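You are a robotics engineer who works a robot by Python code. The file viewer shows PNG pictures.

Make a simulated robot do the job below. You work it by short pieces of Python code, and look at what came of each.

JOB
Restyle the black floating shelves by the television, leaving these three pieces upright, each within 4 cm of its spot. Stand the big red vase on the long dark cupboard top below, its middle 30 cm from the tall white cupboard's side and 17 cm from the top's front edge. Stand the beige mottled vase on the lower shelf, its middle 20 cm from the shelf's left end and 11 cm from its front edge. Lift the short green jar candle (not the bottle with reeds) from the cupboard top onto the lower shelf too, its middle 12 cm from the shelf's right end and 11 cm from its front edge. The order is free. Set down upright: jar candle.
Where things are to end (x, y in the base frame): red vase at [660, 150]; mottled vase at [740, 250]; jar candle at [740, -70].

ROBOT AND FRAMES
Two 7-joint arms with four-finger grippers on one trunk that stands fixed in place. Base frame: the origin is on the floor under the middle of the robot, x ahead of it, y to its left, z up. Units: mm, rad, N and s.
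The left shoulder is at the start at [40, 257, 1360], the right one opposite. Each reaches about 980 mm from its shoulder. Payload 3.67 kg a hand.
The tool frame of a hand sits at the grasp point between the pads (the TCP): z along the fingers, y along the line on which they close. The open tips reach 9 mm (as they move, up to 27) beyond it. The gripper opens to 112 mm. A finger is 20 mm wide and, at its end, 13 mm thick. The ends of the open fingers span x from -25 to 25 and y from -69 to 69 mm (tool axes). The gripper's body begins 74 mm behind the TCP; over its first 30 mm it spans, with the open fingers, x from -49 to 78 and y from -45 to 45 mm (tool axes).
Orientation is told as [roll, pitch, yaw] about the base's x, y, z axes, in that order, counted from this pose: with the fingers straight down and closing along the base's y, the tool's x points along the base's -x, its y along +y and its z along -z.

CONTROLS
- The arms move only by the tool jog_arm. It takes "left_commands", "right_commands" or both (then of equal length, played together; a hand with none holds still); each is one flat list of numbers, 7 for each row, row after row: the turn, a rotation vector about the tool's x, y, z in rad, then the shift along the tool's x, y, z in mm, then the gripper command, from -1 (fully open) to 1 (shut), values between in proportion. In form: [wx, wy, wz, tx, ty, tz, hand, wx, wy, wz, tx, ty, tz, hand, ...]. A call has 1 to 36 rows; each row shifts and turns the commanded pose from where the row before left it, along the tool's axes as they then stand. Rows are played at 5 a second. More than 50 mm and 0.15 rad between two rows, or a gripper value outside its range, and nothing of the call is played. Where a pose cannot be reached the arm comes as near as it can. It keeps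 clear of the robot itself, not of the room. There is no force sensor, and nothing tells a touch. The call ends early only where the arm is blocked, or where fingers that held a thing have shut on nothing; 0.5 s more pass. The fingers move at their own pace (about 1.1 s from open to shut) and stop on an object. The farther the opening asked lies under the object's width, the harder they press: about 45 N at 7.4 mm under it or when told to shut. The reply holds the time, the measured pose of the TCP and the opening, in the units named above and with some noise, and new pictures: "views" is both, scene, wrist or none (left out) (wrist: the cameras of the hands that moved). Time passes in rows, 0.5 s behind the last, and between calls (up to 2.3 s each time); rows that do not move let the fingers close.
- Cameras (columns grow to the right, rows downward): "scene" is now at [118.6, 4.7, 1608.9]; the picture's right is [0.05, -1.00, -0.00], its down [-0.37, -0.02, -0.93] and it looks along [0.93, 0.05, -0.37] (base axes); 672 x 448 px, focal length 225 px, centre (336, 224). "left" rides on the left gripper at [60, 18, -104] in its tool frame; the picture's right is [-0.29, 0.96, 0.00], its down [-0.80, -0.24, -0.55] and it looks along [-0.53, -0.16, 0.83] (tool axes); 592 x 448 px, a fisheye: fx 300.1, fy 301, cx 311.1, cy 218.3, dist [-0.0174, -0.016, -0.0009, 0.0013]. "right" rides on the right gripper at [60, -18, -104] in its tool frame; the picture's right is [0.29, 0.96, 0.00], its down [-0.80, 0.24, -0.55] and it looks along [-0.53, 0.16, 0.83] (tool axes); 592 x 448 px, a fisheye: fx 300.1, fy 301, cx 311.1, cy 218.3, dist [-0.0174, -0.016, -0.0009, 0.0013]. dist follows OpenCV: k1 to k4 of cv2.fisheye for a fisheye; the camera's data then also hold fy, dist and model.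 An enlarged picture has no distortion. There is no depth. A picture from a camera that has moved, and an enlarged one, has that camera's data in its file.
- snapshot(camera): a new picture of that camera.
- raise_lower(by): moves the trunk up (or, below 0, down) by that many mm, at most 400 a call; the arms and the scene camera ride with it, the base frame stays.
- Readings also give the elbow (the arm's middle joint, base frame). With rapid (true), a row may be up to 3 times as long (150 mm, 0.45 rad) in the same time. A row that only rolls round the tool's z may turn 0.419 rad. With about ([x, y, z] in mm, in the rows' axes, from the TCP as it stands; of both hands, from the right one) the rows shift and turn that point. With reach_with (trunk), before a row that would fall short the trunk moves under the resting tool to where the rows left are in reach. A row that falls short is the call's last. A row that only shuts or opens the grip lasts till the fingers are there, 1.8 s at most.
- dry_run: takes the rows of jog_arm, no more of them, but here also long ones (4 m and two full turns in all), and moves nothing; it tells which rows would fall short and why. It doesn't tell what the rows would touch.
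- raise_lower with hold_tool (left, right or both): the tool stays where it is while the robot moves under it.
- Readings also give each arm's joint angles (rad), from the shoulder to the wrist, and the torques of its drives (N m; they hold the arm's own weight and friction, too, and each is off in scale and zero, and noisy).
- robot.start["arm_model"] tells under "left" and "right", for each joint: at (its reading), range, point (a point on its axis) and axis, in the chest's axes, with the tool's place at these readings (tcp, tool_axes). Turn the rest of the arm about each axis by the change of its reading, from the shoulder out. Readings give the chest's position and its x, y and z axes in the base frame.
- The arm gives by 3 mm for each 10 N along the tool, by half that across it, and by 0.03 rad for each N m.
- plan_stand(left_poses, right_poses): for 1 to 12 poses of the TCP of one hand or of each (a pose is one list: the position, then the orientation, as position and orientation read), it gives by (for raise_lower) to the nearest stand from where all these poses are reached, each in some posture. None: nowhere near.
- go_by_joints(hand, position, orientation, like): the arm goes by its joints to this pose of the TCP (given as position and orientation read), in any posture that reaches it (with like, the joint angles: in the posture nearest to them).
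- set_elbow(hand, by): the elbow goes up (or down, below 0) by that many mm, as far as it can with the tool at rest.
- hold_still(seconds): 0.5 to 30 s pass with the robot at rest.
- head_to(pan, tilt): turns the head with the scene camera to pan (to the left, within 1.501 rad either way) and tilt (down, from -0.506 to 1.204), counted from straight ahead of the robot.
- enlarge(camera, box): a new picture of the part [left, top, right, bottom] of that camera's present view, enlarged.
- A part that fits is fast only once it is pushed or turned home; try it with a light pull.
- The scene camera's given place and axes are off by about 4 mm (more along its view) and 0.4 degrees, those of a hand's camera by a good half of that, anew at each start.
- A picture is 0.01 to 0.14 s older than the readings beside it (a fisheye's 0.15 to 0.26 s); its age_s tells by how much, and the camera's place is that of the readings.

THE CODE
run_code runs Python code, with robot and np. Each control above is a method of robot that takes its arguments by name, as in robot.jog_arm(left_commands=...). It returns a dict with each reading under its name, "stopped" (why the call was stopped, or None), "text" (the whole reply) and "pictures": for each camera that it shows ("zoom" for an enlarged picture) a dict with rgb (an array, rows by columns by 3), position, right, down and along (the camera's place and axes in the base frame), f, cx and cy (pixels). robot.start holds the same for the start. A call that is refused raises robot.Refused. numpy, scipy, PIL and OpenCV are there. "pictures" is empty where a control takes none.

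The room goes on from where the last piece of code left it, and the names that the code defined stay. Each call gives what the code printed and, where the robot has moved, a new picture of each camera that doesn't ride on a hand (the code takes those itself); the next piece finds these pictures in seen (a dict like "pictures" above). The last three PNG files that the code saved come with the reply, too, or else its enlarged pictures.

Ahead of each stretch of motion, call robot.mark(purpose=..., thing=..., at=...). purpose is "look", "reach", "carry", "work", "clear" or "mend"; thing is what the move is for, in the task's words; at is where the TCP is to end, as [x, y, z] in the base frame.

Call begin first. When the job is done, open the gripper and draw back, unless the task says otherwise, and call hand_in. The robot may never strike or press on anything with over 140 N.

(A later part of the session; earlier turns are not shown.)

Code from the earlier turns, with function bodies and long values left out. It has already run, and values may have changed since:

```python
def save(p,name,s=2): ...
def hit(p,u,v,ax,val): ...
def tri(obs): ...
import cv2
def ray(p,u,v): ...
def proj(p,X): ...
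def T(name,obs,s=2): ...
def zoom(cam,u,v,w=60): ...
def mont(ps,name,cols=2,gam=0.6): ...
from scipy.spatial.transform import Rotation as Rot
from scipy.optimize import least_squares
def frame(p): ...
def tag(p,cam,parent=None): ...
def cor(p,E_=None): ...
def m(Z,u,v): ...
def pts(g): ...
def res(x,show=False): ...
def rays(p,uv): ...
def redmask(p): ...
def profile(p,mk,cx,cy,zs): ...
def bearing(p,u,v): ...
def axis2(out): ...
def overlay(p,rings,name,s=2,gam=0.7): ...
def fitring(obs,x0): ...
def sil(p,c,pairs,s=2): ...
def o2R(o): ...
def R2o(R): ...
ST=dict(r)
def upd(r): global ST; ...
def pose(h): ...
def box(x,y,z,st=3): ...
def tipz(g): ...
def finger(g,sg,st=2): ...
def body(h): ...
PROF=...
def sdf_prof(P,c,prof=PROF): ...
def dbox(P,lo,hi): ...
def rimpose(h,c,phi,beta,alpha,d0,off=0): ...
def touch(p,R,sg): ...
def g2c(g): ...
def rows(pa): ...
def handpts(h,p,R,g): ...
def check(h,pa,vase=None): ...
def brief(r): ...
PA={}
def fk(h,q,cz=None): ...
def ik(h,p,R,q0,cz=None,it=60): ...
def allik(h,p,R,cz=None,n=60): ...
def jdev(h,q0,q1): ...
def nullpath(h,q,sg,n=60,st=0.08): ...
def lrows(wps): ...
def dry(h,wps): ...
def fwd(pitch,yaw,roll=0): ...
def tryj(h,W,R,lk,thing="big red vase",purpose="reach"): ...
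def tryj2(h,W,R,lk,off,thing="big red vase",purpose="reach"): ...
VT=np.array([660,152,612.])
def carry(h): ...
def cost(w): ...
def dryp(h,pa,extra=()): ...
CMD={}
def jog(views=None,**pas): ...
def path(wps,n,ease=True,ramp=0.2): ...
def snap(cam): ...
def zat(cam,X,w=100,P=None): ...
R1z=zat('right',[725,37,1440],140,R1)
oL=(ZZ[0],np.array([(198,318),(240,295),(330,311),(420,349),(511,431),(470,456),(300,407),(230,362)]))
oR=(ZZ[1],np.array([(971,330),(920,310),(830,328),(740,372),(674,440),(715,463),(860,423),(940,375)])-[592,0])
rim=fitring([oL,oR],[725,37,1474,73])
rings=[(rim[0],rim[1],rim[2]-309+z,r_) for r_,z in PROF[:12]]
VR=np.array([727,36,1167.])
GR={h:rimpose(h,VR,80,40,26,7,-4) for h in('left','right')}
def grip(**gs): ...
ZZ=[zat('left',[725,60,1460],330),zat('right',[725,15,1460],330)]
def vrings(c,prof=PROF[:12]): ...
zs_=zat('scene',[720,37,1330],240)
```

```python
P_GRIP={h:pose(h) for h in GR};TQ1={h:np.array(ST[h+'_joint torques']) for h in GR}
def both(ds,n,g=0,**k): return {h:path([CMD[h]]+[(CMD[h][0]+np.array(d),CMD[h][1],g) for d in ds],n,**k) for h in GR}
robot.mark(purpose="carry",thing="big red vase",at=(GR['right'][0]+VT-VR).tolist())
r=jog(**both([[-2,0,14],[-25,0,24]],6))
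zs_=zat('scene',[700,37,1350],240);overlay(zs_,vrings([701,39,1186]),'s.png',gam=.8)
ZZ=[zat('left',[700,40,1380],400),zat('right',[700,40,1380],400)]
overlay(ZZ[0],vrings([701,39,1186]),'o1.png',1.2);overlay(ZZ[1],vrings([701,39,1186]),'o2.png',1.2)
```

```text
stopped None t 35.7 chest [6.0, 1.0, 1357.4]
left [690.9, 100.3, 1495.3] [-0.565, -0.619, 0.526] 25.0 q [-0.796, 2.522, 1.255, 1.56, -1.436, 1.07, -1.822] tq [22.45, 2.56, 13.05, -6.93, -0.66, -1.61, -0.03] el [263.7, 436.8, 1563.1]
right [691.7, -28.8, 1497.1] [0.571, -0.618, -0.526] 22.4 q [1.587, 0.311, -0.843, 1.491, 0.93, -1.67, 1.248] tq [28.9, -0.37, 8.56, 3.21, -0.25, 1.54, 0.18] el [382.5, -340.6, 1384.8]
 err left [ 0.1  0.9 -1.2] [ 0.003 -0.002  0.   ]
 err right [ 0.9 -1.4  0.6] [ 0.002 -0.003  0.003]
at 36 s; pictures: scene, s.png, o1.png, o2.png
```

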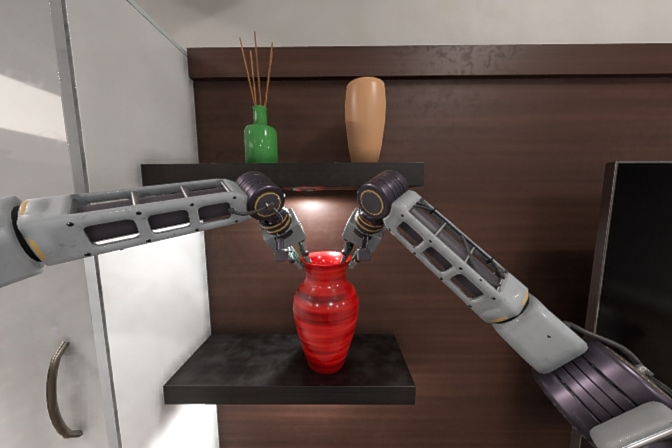

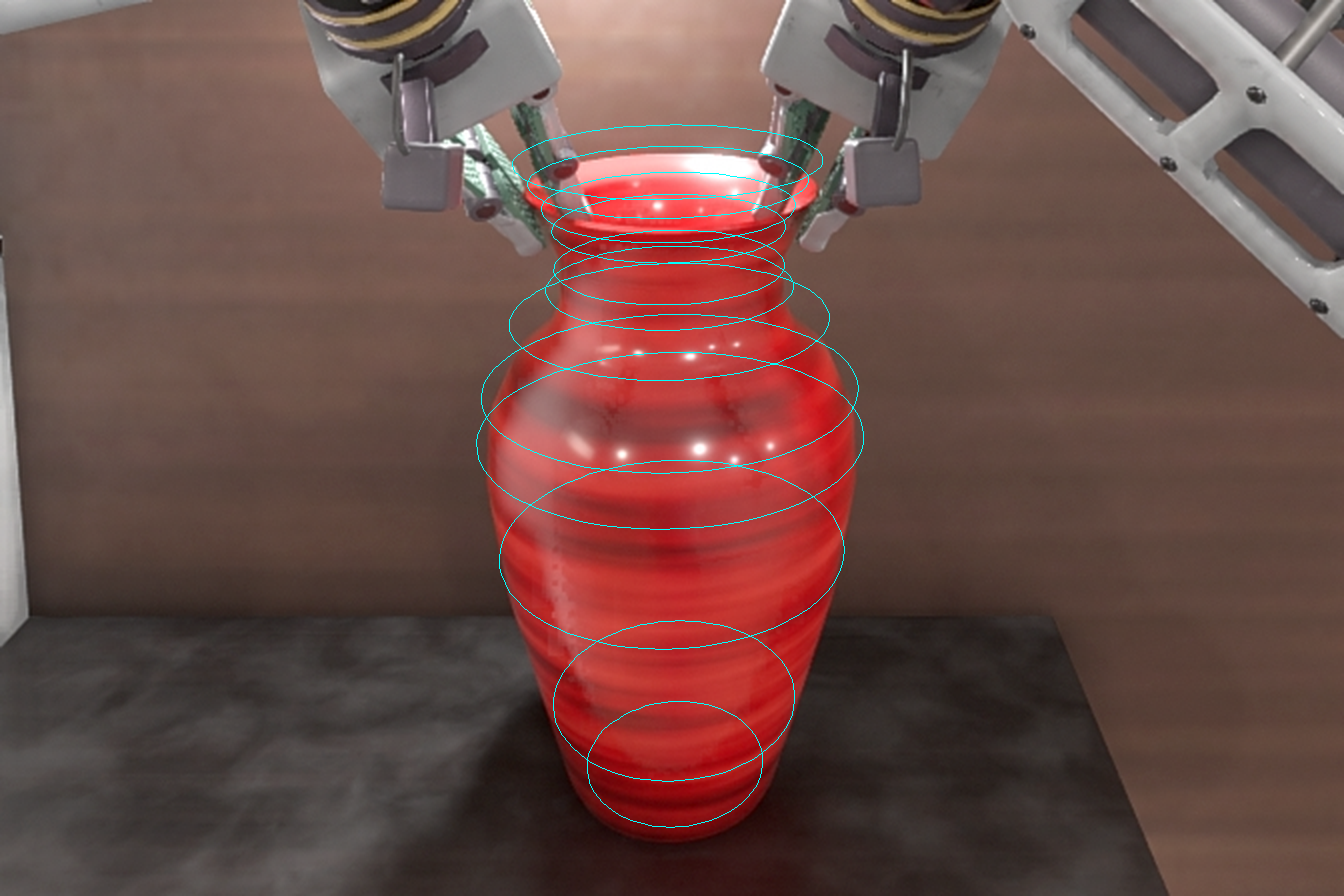

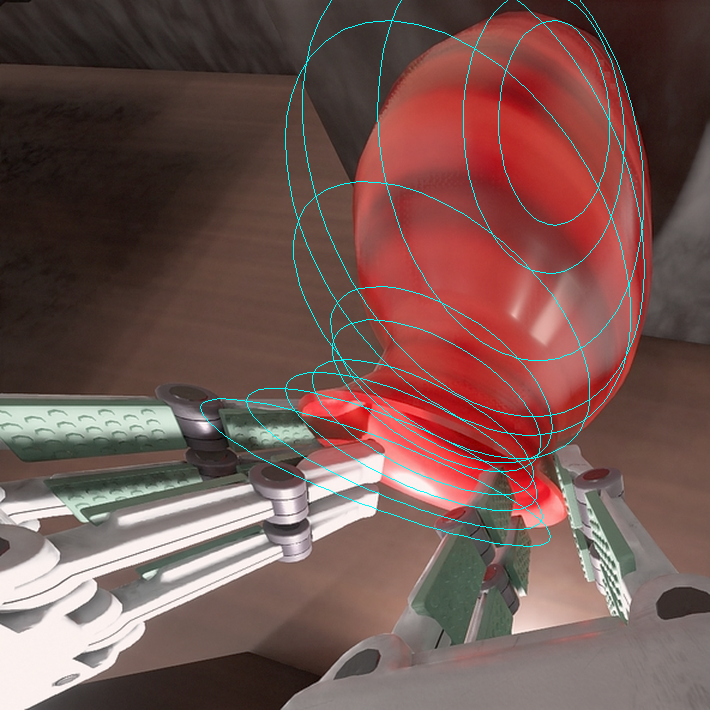

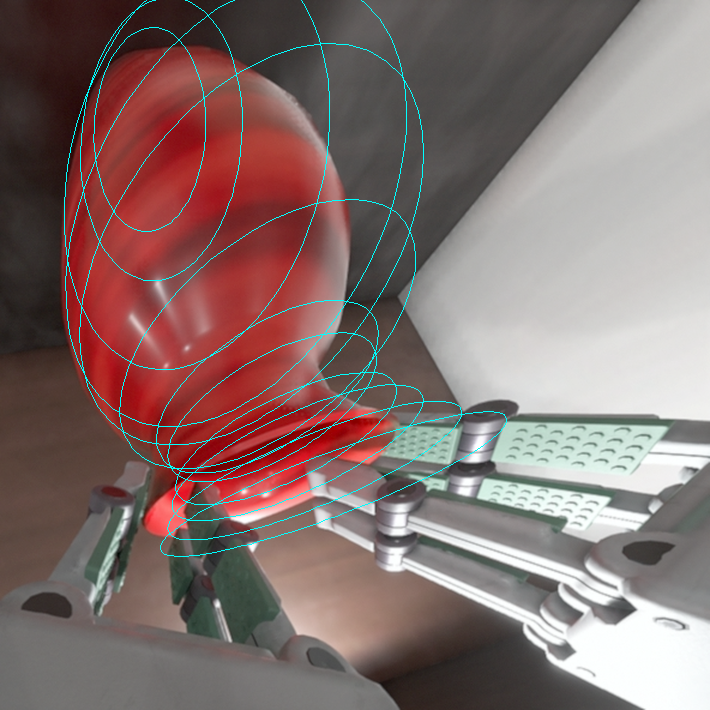

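```python
print(r['text'][:400]);print(CMD['left'][2],rows(both([[-2,0,14],[-25,0,24]],6)['left'])[6::7])
ZF=[zat(h,pose(h)[0]+pose(h)[1]@[10,0,10],150) for h in('left','right')]
mont(ZF,'m.png',gam=0.8)
z2=zat('scene',[700,37,1480],120);save(z2,'s.png')
z3=zat('scene',[700,37,1190],120);mont([z3],'s2.png',cols=1)
```

```text
t: 35.7
left_position: [690.9, 100.3, 1495.3]
left_orientation: [-0.565, -0.619, 0.526]
left_finger_gap: 25.0
left_joint angles: [-0.796, 2.522, 1.255, 1.56, -1.436, 1.07, -1.822]
left_joint torques: [22.45, 2.56, 13.05, -6.93, -0.66, -1.61, -0.03]
left_elbow: [263.7, 436.8, 1563.1]
right_position: [691.7, -28.8, 1497.1]
right_orientation: [0.571, -0.618, -0.526]
right_finger_gap: 22.4
right_joint
0.0 [1.0, 1.0, 1.0, 1.0, 1.0, 1.0]
m.png 592 592
s2.png 672 448
at 36 s; pictures: m.png, s.png, s2.png
```

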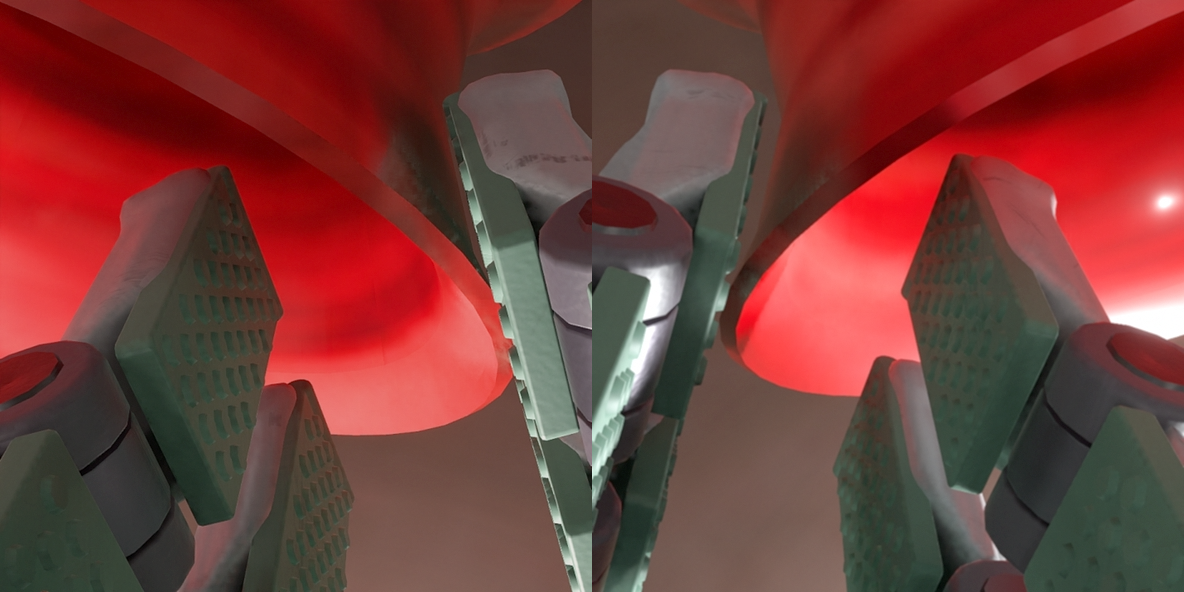

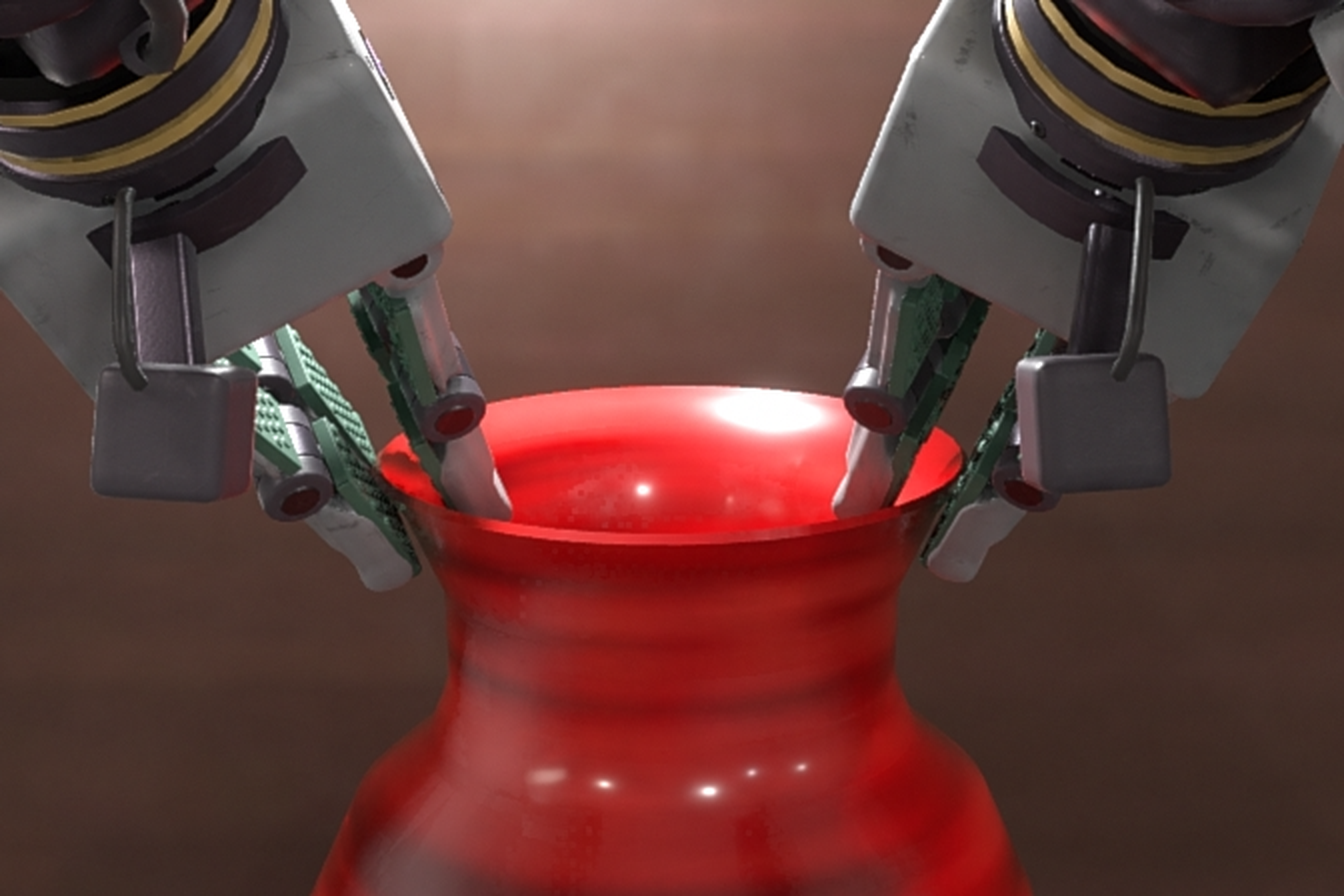

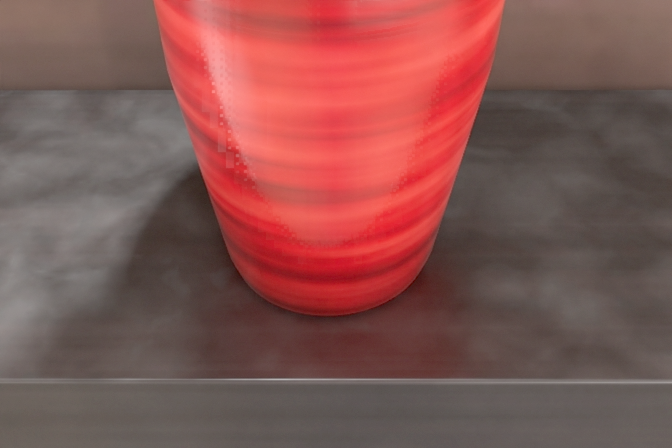

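```python
rr=robot.snapshot(camera='scene');print(rr['text'])
def ringpts(c,tilt,z,r_,n=721):
    th=np.linspace(0,2*np.pi,n);return np.c_[r_*np.cos(th),r_*np.sin(th),np.full(n,z)]@Rot.from_rotvec([tilt[0],tilt[1],0]).as_matrix().T+c
def fitvase(obs,x0,prof,zref):
    pr=np.array(prof);zz=np.unique(np.r_[pr[:,1],np.linspace(0,pr[:,1].max(),50)]);rr=np.interp(zz,pr[:,1],pr[:,0])
    def f(x):
        out=[]
        for p,uvs,ring in obs:
            q=cor(p)
            C=[proj(q,ringpts(x[:3],x[3:]/100,z-zref,r_,241)).astype(np.float32) for z,r_ in (zip(zz,rr) if ring is None else ring)]
            for u,v in uvs: out.append(max(cv2.pointPolygonTest(c,(float(u),float(v)),True) for c in C)*np.linalg.norm(q['position']-x[:3])/q['f'])
        return np.array(out)
    def J(x): return np.stack([(f(x+d)-f(x-d))/0.4 for d in np.eye(5)*0.2],1)
    s=least_squares(f,np.r_[x0,0,0],J,max_nfev=25);print('pos',s.x[:3],'tilt deg',np.degrees(s.x[3:]/100),np.round(s.fun,1));return s.x
RIM=[(309,73.5),(311.5,71.5)]
x=fitvase([(z2,np.array([(377,470),(965,462),(670,386),(640,546)])/2,RIM),(z2,np.array([(449,620),(896,620),(372,772),(975,765)])/2,None),
 (z3,[(330,315),(240,276),(418,276),(178,100),(478,100)],None),
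 (ZF[0],[(100,2),(300,118),(420,207),(513,350),(350,435),(450,419)],RIM),
 (ZF[1],np.array([(1100,9),(900,129),(790,215),(722,325),(850,396),(780,383)])-[592,0],RIM)],[720,38,1474],PROF[:12],309)
```

```text
taken
pos [ 719.437   39.207 1471.937] tilt deg [0.279 0.396] [ 1.7  0.3 -1.2  2.7  0.9 -0.4  2.   0.4  1.6 -4.2 -2.8  1.2  2.2 -0.6
 -1.1 -2.4 -5.2 -1.6 -3.4  0.5 -0.2 -1.7 -5.2 -1.7 -3.4]
at 36 s; pictures: none, as the robot has not moved
```

```python
fitring([(ZF[0],[(100,2),(300,118),(420,207),(513,350),(350,435),(450,419)]),(ZF[1],np.array([(1100,9),(900,129),(790,215),(722,325),(850,396),(780,383)])-[592,0])],[718,38,1475,73.5])
ZZ=[zat('left',[710,35,1460],330),zat('right',[710,40,1460],330)]
overlay(ZZ[0],vrings([719,39,1165]),'o1.png',1.5);overlay(ZZ[1],vrings([719,39,1165]),'o2.png',1.5);overlay(zs_,vrings([719,39,1165]),'s.png',gam=.8)
```

```text
[ 728.713   39.599 1470.522   77.99 ] [-2.3  1.2 -0.7  0.6 -3.1  1.4  1.3  2.6 -0.7 -2.8  0.   3.2]
at 36 s; pictures: o1.png, o2.png, s.png
```

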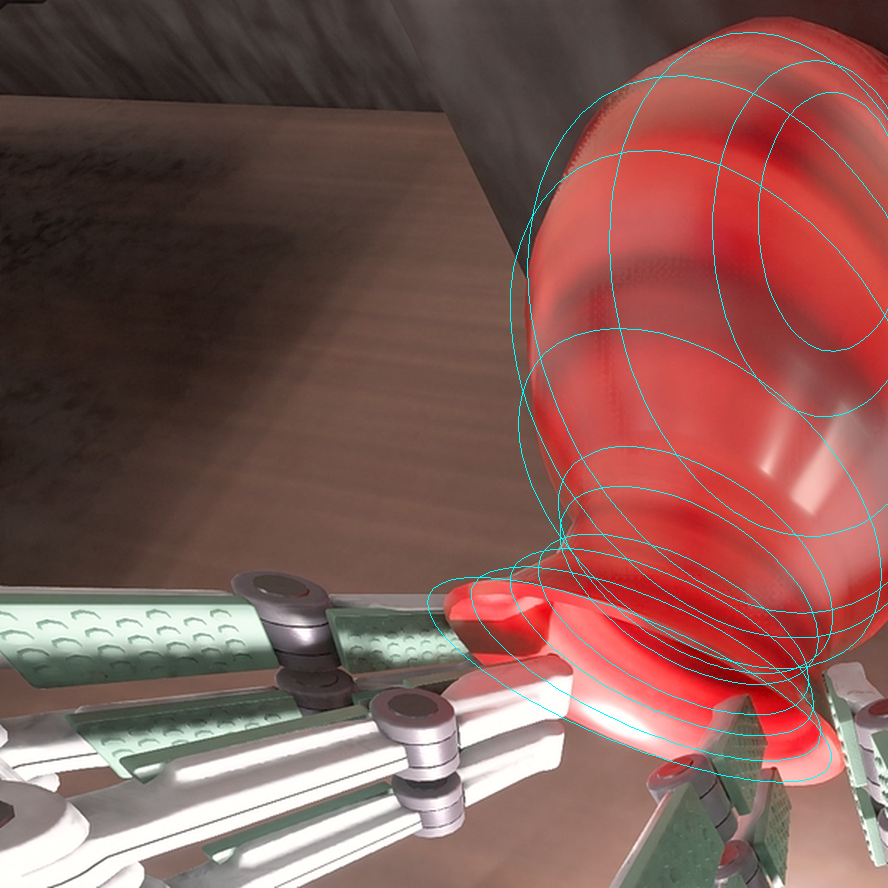

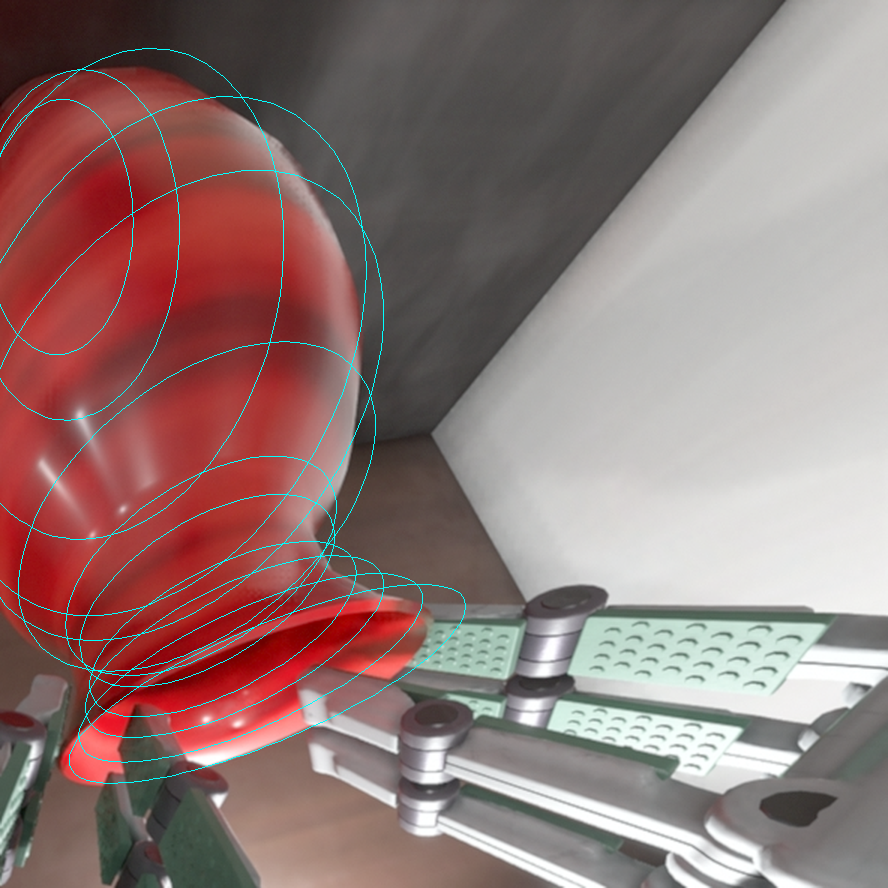

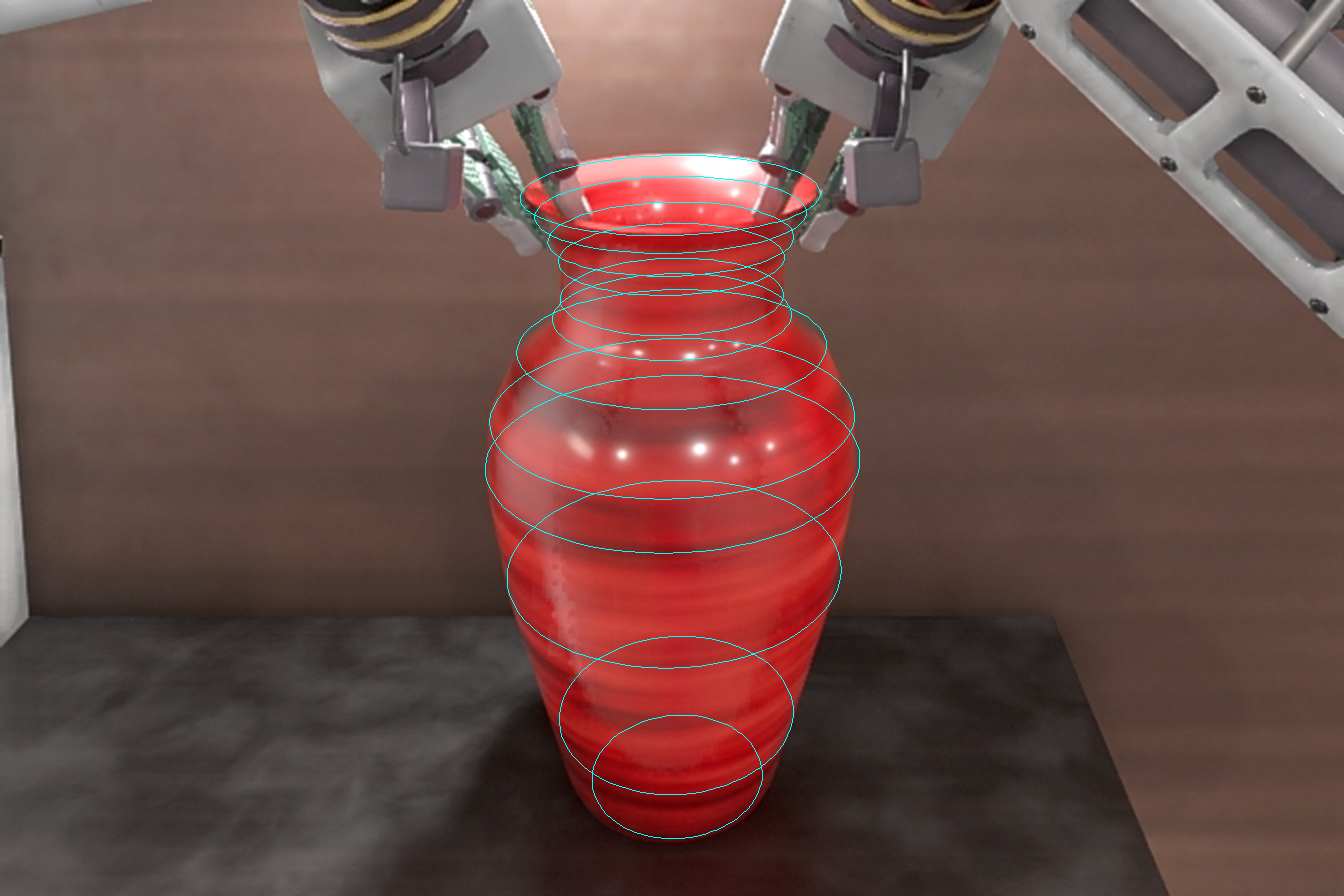

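```python
r=robot.hold_still(seconds=0.5);brief(r)
VRs=VR;VR=np.array([727,39.5,1164.])
for h in GR: print(h,touch(*pose(h),1),touch(*pose(h),-1))
VR=VRs
ZF=[zat(h,pose(h)[0]+pose(h)[1]@[10,0,10],150) for h in('left','right')]
mont(ZF,'m.png',gam=0.8);zs_=zat('scene',[700,37,1350],240);overlay(zs_,vrings([719,39,1165]),'s.png',gam=.8)
```

```text
stopped None t 36.3 chest [7.6, 0.6, 1357.9]
left [692.6, 104.5, 1492.9] [-0.559, -0.609, 0.561] 9.9 q [-0.789, 2.529, 1.243, 1.559, -1.445, 1.086, -1.785] tq [25.58, 7.63, 17.59, -4.98, -0.13, -4.21, -0.73] el [263.9, 433.8, 1566.9]
right [694.0, -33.3, 1493.6] [0.558, -0.6, -0.563] 8.7 q [1.593, 0.305, -0.85, 1.477, 0.92, -1.695, 1.281] tq [32.31, -10.37, 8.83, 9.19, 0.99, 5.01, -1.02] el [383.5, -339.0, 1389.7]
left (np.float64(10.0), array([-5.   , 26.027])) (np.float64(1.0), array([25.   ,  6.027]))
right (np.float64(4.5), array([25.   , 10.027])) (np.float64(3.75), array([ 5.   , 24.027]))
m.png 592 592
at 36 s; pictures: scene, m.png, s.png
```

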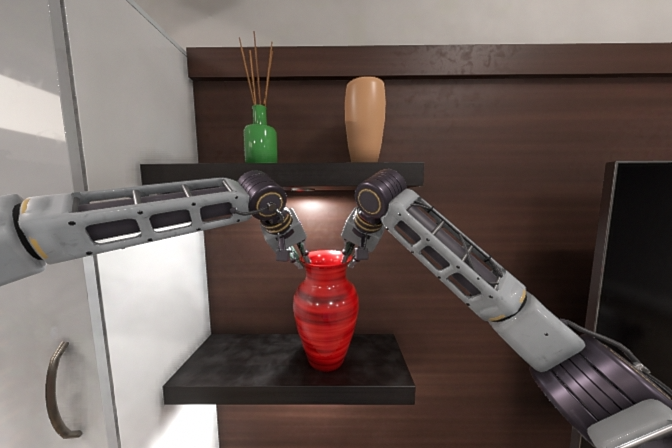

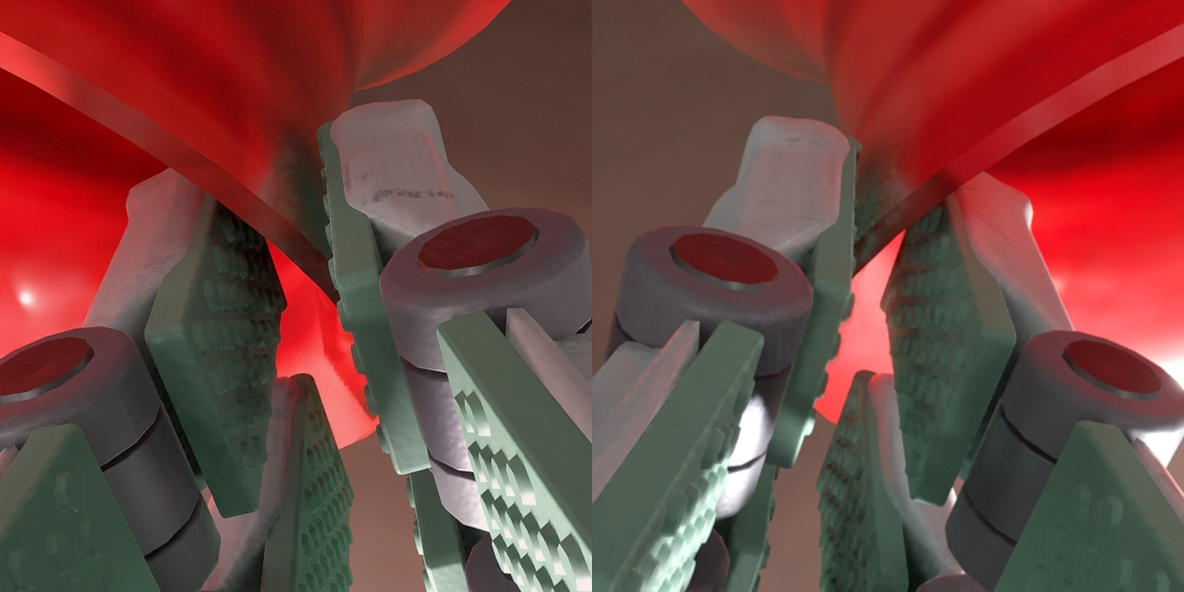

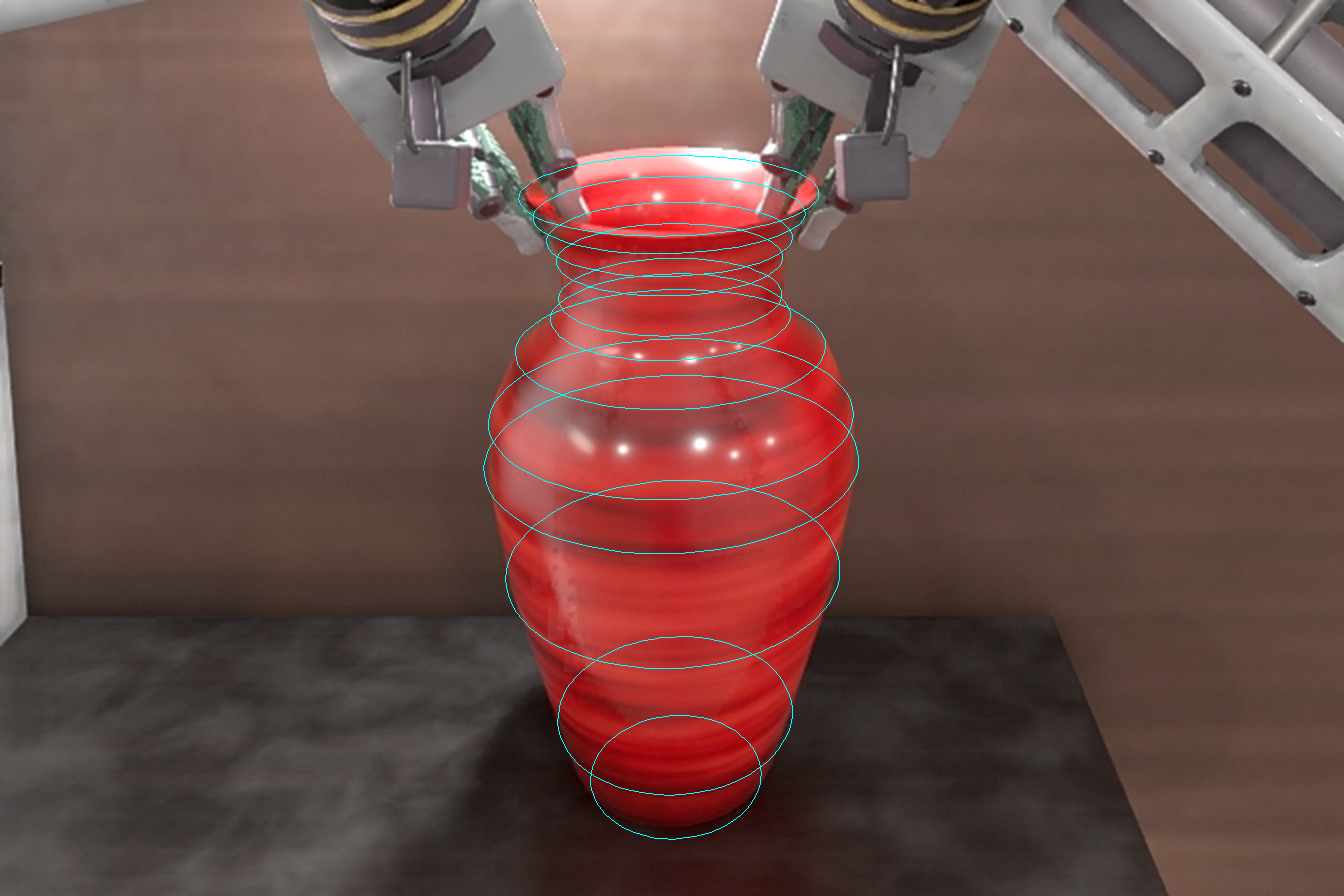

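```python
ZZ=[zat('left',[715,35,1470],300),zat('right',[715,40,1470],300)]
LF,RF=snap('left'),snap('right');save(LF,'l.png');save(RF,'r.png')
z2=zat('scene',[700,37,1450],120);z3=zat('scene',[700,37,1190],120);mont([z2,z3],'s2.png')
```

```text
s2.png 672 448
at 36 s; pictures: l.png, r.png, s2.png
```

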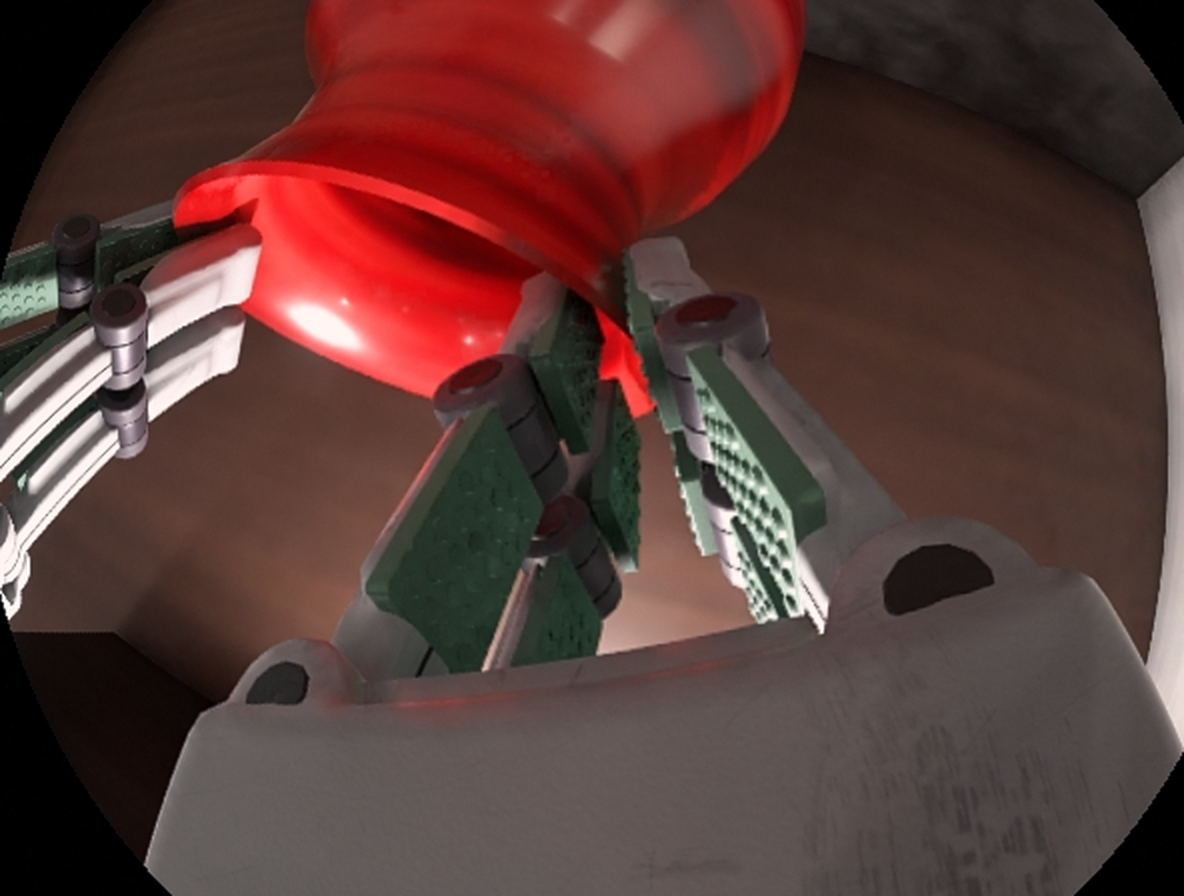

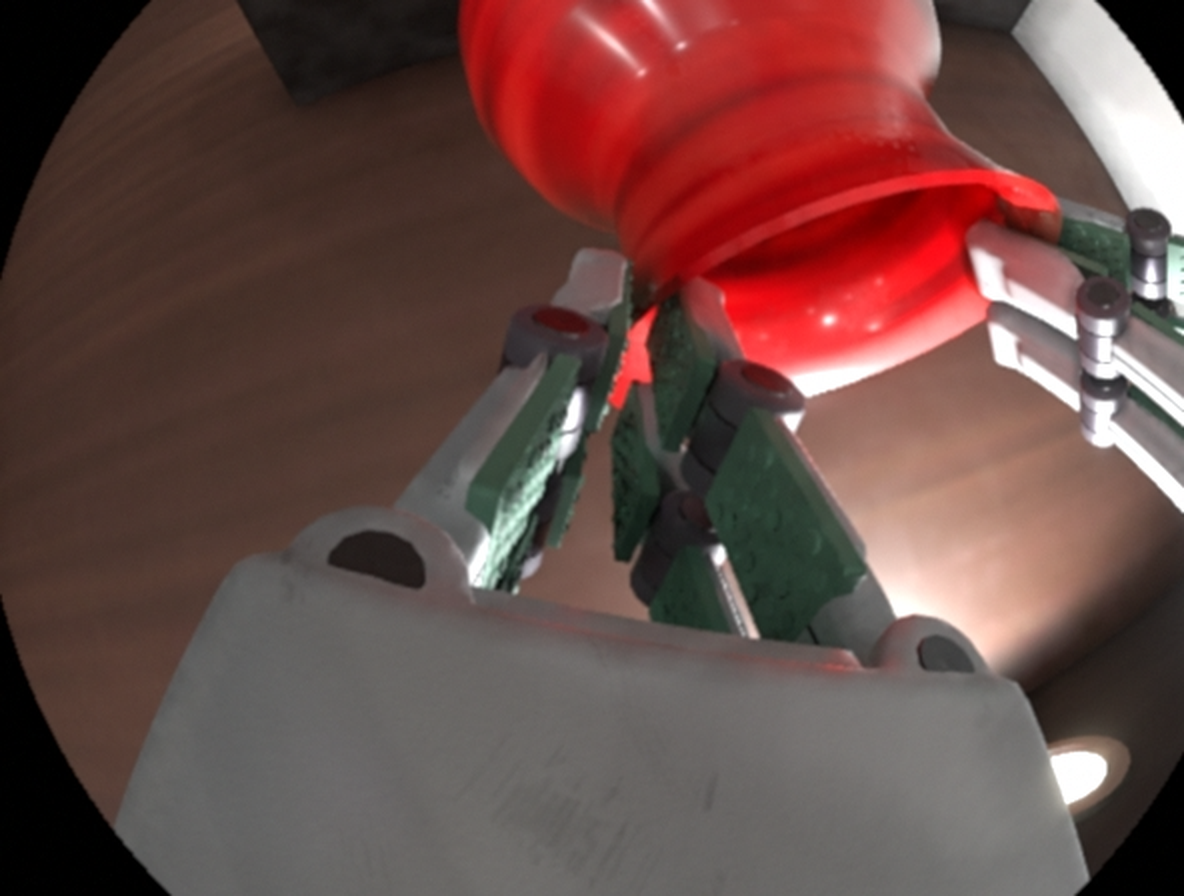

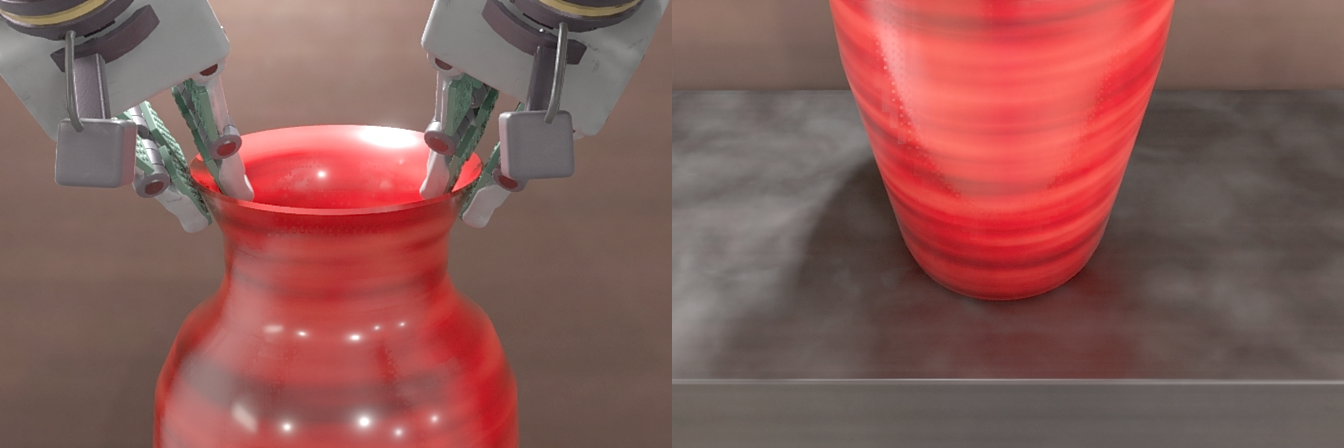

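```python
x=fitvase([(z2,[(189,170),(484,168),(335,124),(330,215)],RIM),(z2,[(225,260),(447,260),(154,400),(518,400)],None),
 (z3,np.array([(1000,300),(918,262),(1089,262),(858,100),(1149,100)])-[672,0],None),
 (LF,np.array([(172,215),(260,160),(400,183),(520,240),(300,347),(400,386)])/2,RIM),(LF,np.array([(306,40),(795,80),(720,192)])/2,None),
 (RF,np.array([(1061,215),(950,169),(820,198),(700,262),(860,380),(950,338)])/2,RIM),(RF,np.array([(941,45),(465,60),(540,193)])/2,None)],[720,38,1474],PROF[:12],309)
B=ringpts(x[:3],x[3:]/100,-309,44);print(B.mean(0),B[:,2].min(),B[:,2].max())
print(hit(cor(z3),328,300,2,1164))
```

```text
pos [ 722.004   36.696 1475.442] tilt deg [ 0.544 -0.543] [ 0.9  2.1 -0.2 -2.4 -1.1  0.7 -0.9  1.4  0.6 -3.4 -2.5  1.   1.1 -2.5
 -0.8 -0.4  1.1 -2.5 -1.4  0.6  0.  -0.3  2.3  0.6 -0.2  0.8 -0.9  0.
  2.8 -0.1 -2. ]
[ 724.996   39.63  1166.471] 1165.8797736458505 1167.060768154657
[ 684.153   40.65  1164.   ]
at 36 s; pictures: none, as the robot has not moved
```

```python
VR=np.array([727,39,1165.5])
GR={h:rimpose(h,VR,80,40,26,7,-4.5) for h in('left','right')}
robot.mark(purpose="mend",thing="big red vase",at=GR['right'][0].tolist())
for h in GR:
    c=(CMD[h][0],CMD[h][1],38)
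    PA[h]=[c]+path([c,(GR[h][0],GR[h][1],32)],6)
r=jog(**PA)
LF,RF=snap('left'),snap('right');overlay(LF,vrings(VR),'l.png',1.5);overlay(RF,vrings(VR),'r.png',1.5)
zs_=zat('scene',[700,37,1350],240);overlay(zs_,vrings(VR),'s.png',gam=.8)
```

```text
stopped None t 38.8 chest [7.5, 1.2, 1360.1]
left [716.3, 102.4, 1468.9] [-0.567, -0.615, 0.522] 31.3 q [-0.855, 2.536, 1.246, 1.522, -1.464, 1.025, -1.843] tq [23.52, 1.24, 12.25, -5.81, -0.66, -1.16, 0.06] el [275.9, 430.8, 1554.9]
right [716.6, -26.0, 1470.0] [0.57, -0.621, -0.527] 32.0 q [1.552, 0.297, -0.866, 1.447, 0.895, -1.607, 1.225] tq [29.74, 0.78, 8.6, 4.46, -0.32, 1.52, 0.23] el [383.1, -334.0, 1374.3]
 err left [ 0.4  0.5 -2.3] [-0.001  0.001 -0.005]
 err right [ 0.7 -2.1 -1.2] [-0.    -0.006  0.002]
at 39 s; pictures: scene, l.png, r.png, s.png
```

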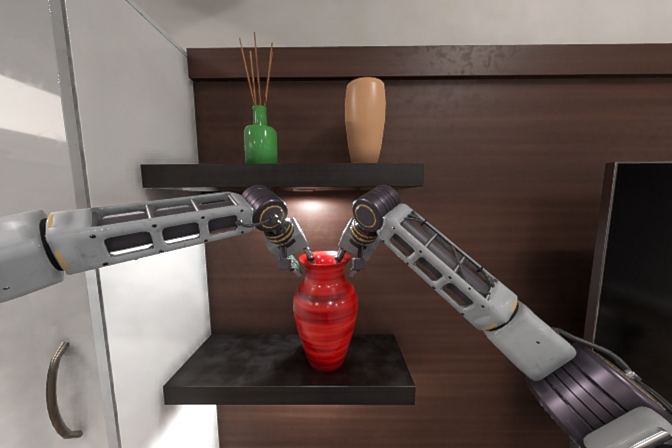

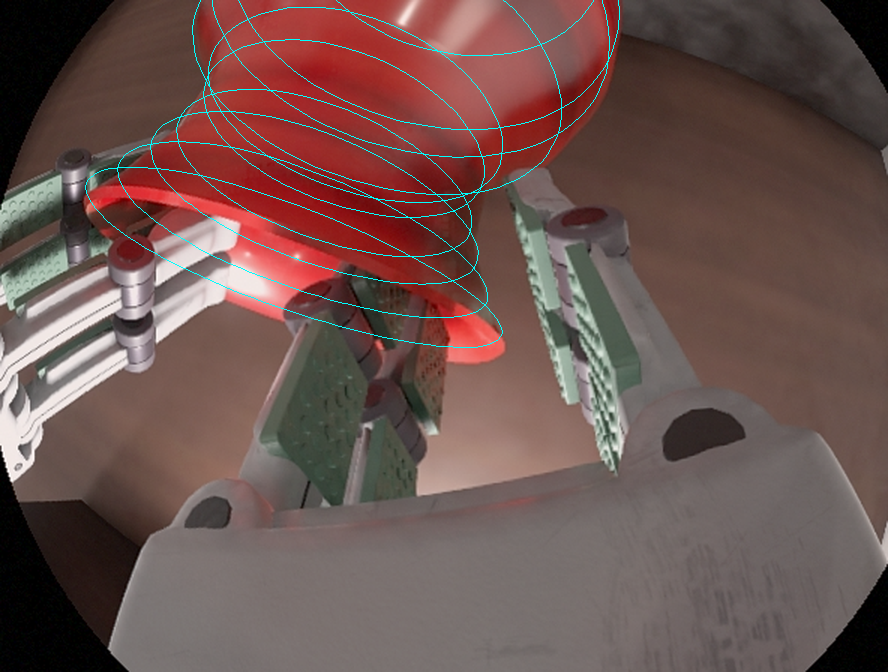

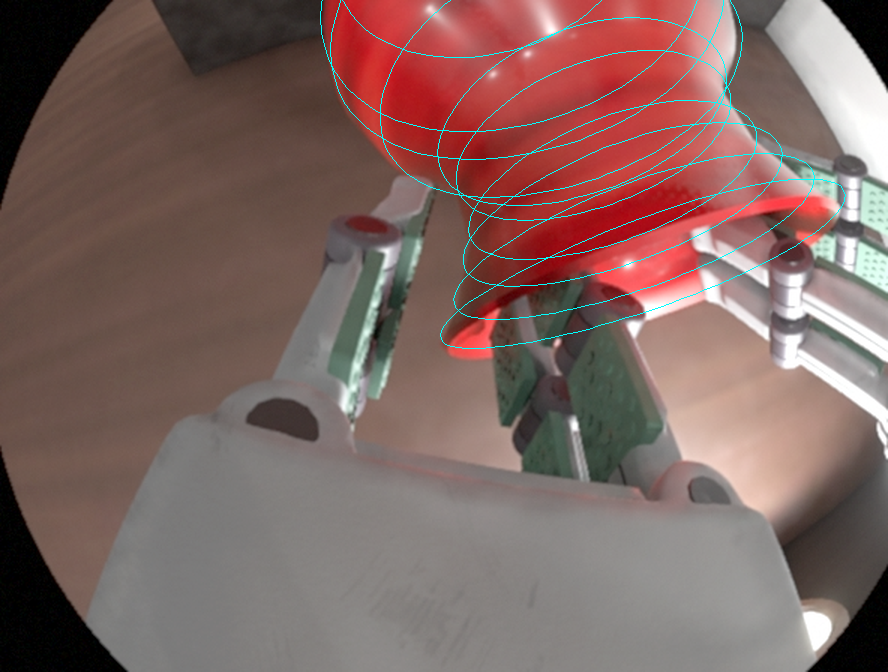

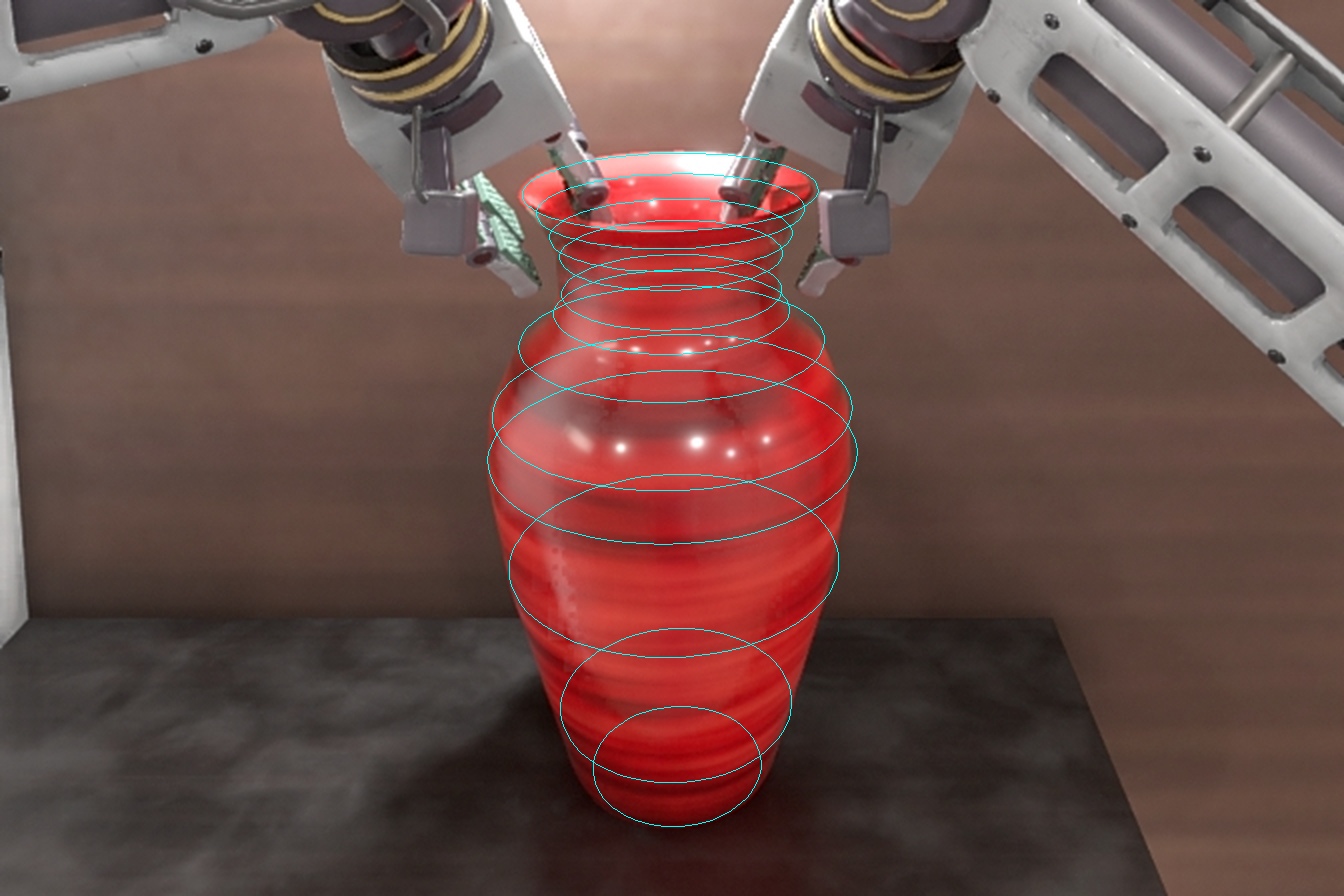

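```python
TQ0={h:np.array(ST[h+'_joint torques']) for h in GR}
robot.mark(purpose="mend",thing="big red vase",at=GR['right'][0].tolist())
r=grip(left=0,right=0)
r=robot.hold_still(seconds=0.8);brief(r)
P_GRIP={h:pose(h) for h in GR};C_GRIP=dict(CMD)
if max(ST['left_finger_gap'],ST['right_finger_gap'])<18:
    robot.mark(purpose="carry",thing="big red vase",at=(GR['right'][0]+VT-VR).tolist())
    b=both([[-3,0,18]],5);print(rows(b['left'])[6::7])
    r=jog(**b)
c=VR+[-3,0,16]
LF,RF=snap('left'),snap('right');overlay(LF,vrings(c),'l.png',1.5);overlay(RF,vrings(c),'r.png',1.5)
zs_=zat('scene',[700,37,1350],240);overlay(zs_,vrings(c),'s.png',gam=.8)
```

```text
stopped None t 39.8 chest [7.1, 1.3, 1360.1]
left [715.3, 98.7, 1470.2] [-0.531, -0.634, 0.489] 15.0 q [-0.85, 2.552, 1.243, 1.515, -1.466, 1.04, -1.866] tq [22.11, -3.57, 9.38, -8.4, -0.46, 0.11, 0.98] el [279.1, 427.0, 1554.3]
right [715.7, -21.1, 1471.3] [0.536, -0.639, -0.497] 13.8 q [1.564, 0.29, -0.878, 1.436, 0.895, -1.618, 1.203] tq [27.97, 7.81, 8.78, -0.29, -0.78, -0.45, 1.55] el [384.8, -334.2, 1377.4]
 err left [-0.6 -3.2 -1. ] [ 0.034 -0.002 -0.017]
 err right [-0.2  2.8  0.1] [-0.033 -0.008  0.012]
stopped None t 40.6 chest [7.2, 1.3, 1360.0]
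left [715.3, 98.8, 1470.2] [-0.52, -0.639, 0.485] 14.4 q [-0.848, 2.555, 1.243, 1.513, -1.466, 1.045, -1.869] tq [21.84, -3.44, 9.68, -8.32, -0.4, 0.04, 1.01] el [277.5, 426.0, 1557.4]
right [715.8, -20.8, 1471.3] [0.533, -0.642, -0.492] 13.8 q [1.567, 0.288, -0.88, 1.435, 0.894, -1.62, 1.201] tq [28.3, 8.76, 9.16, 0.15, -0.82, -0.32, 1.47] el [384.8, -329.6, 1383.1]
[1.0, 1.0, 1.0, 1.0, 1.0]
stopped None t 41.9 chest [8.8, 0.4, 1359.5]
left [713.4, 98.9, 1483.7] [-0.519, -0.629, 0.48] 14.4 q [-0.833, 2.562, 1.248, 1.494, -1.436, 1.066, -1.887] tq [27.39, -4.62, 13.94, -10.22, -1.25, -1.66, 0.94] el [277.3, 422.2, 1563.7]
right [713.9, -21.7, 1483.6] [0.526, -0.632, -0.489] 13.8 q [1.592, 0.276, -0.869, 1.415, 0.904, -1.642, 1.192] tq [33.31, 7.4, 11.75, 2.7, -1.26, 1.59, 1.56] el [382.9, -326.9, 1390.2]
 err left [ 0.5 -3.  -5.5] [ 0.04   0.007 -0.019]
 err right [ 1.   2.2 -5.6] [-0.037  0.002  0.014]
at 42 s; pictures: scene, l.png, r.png, s.png
```

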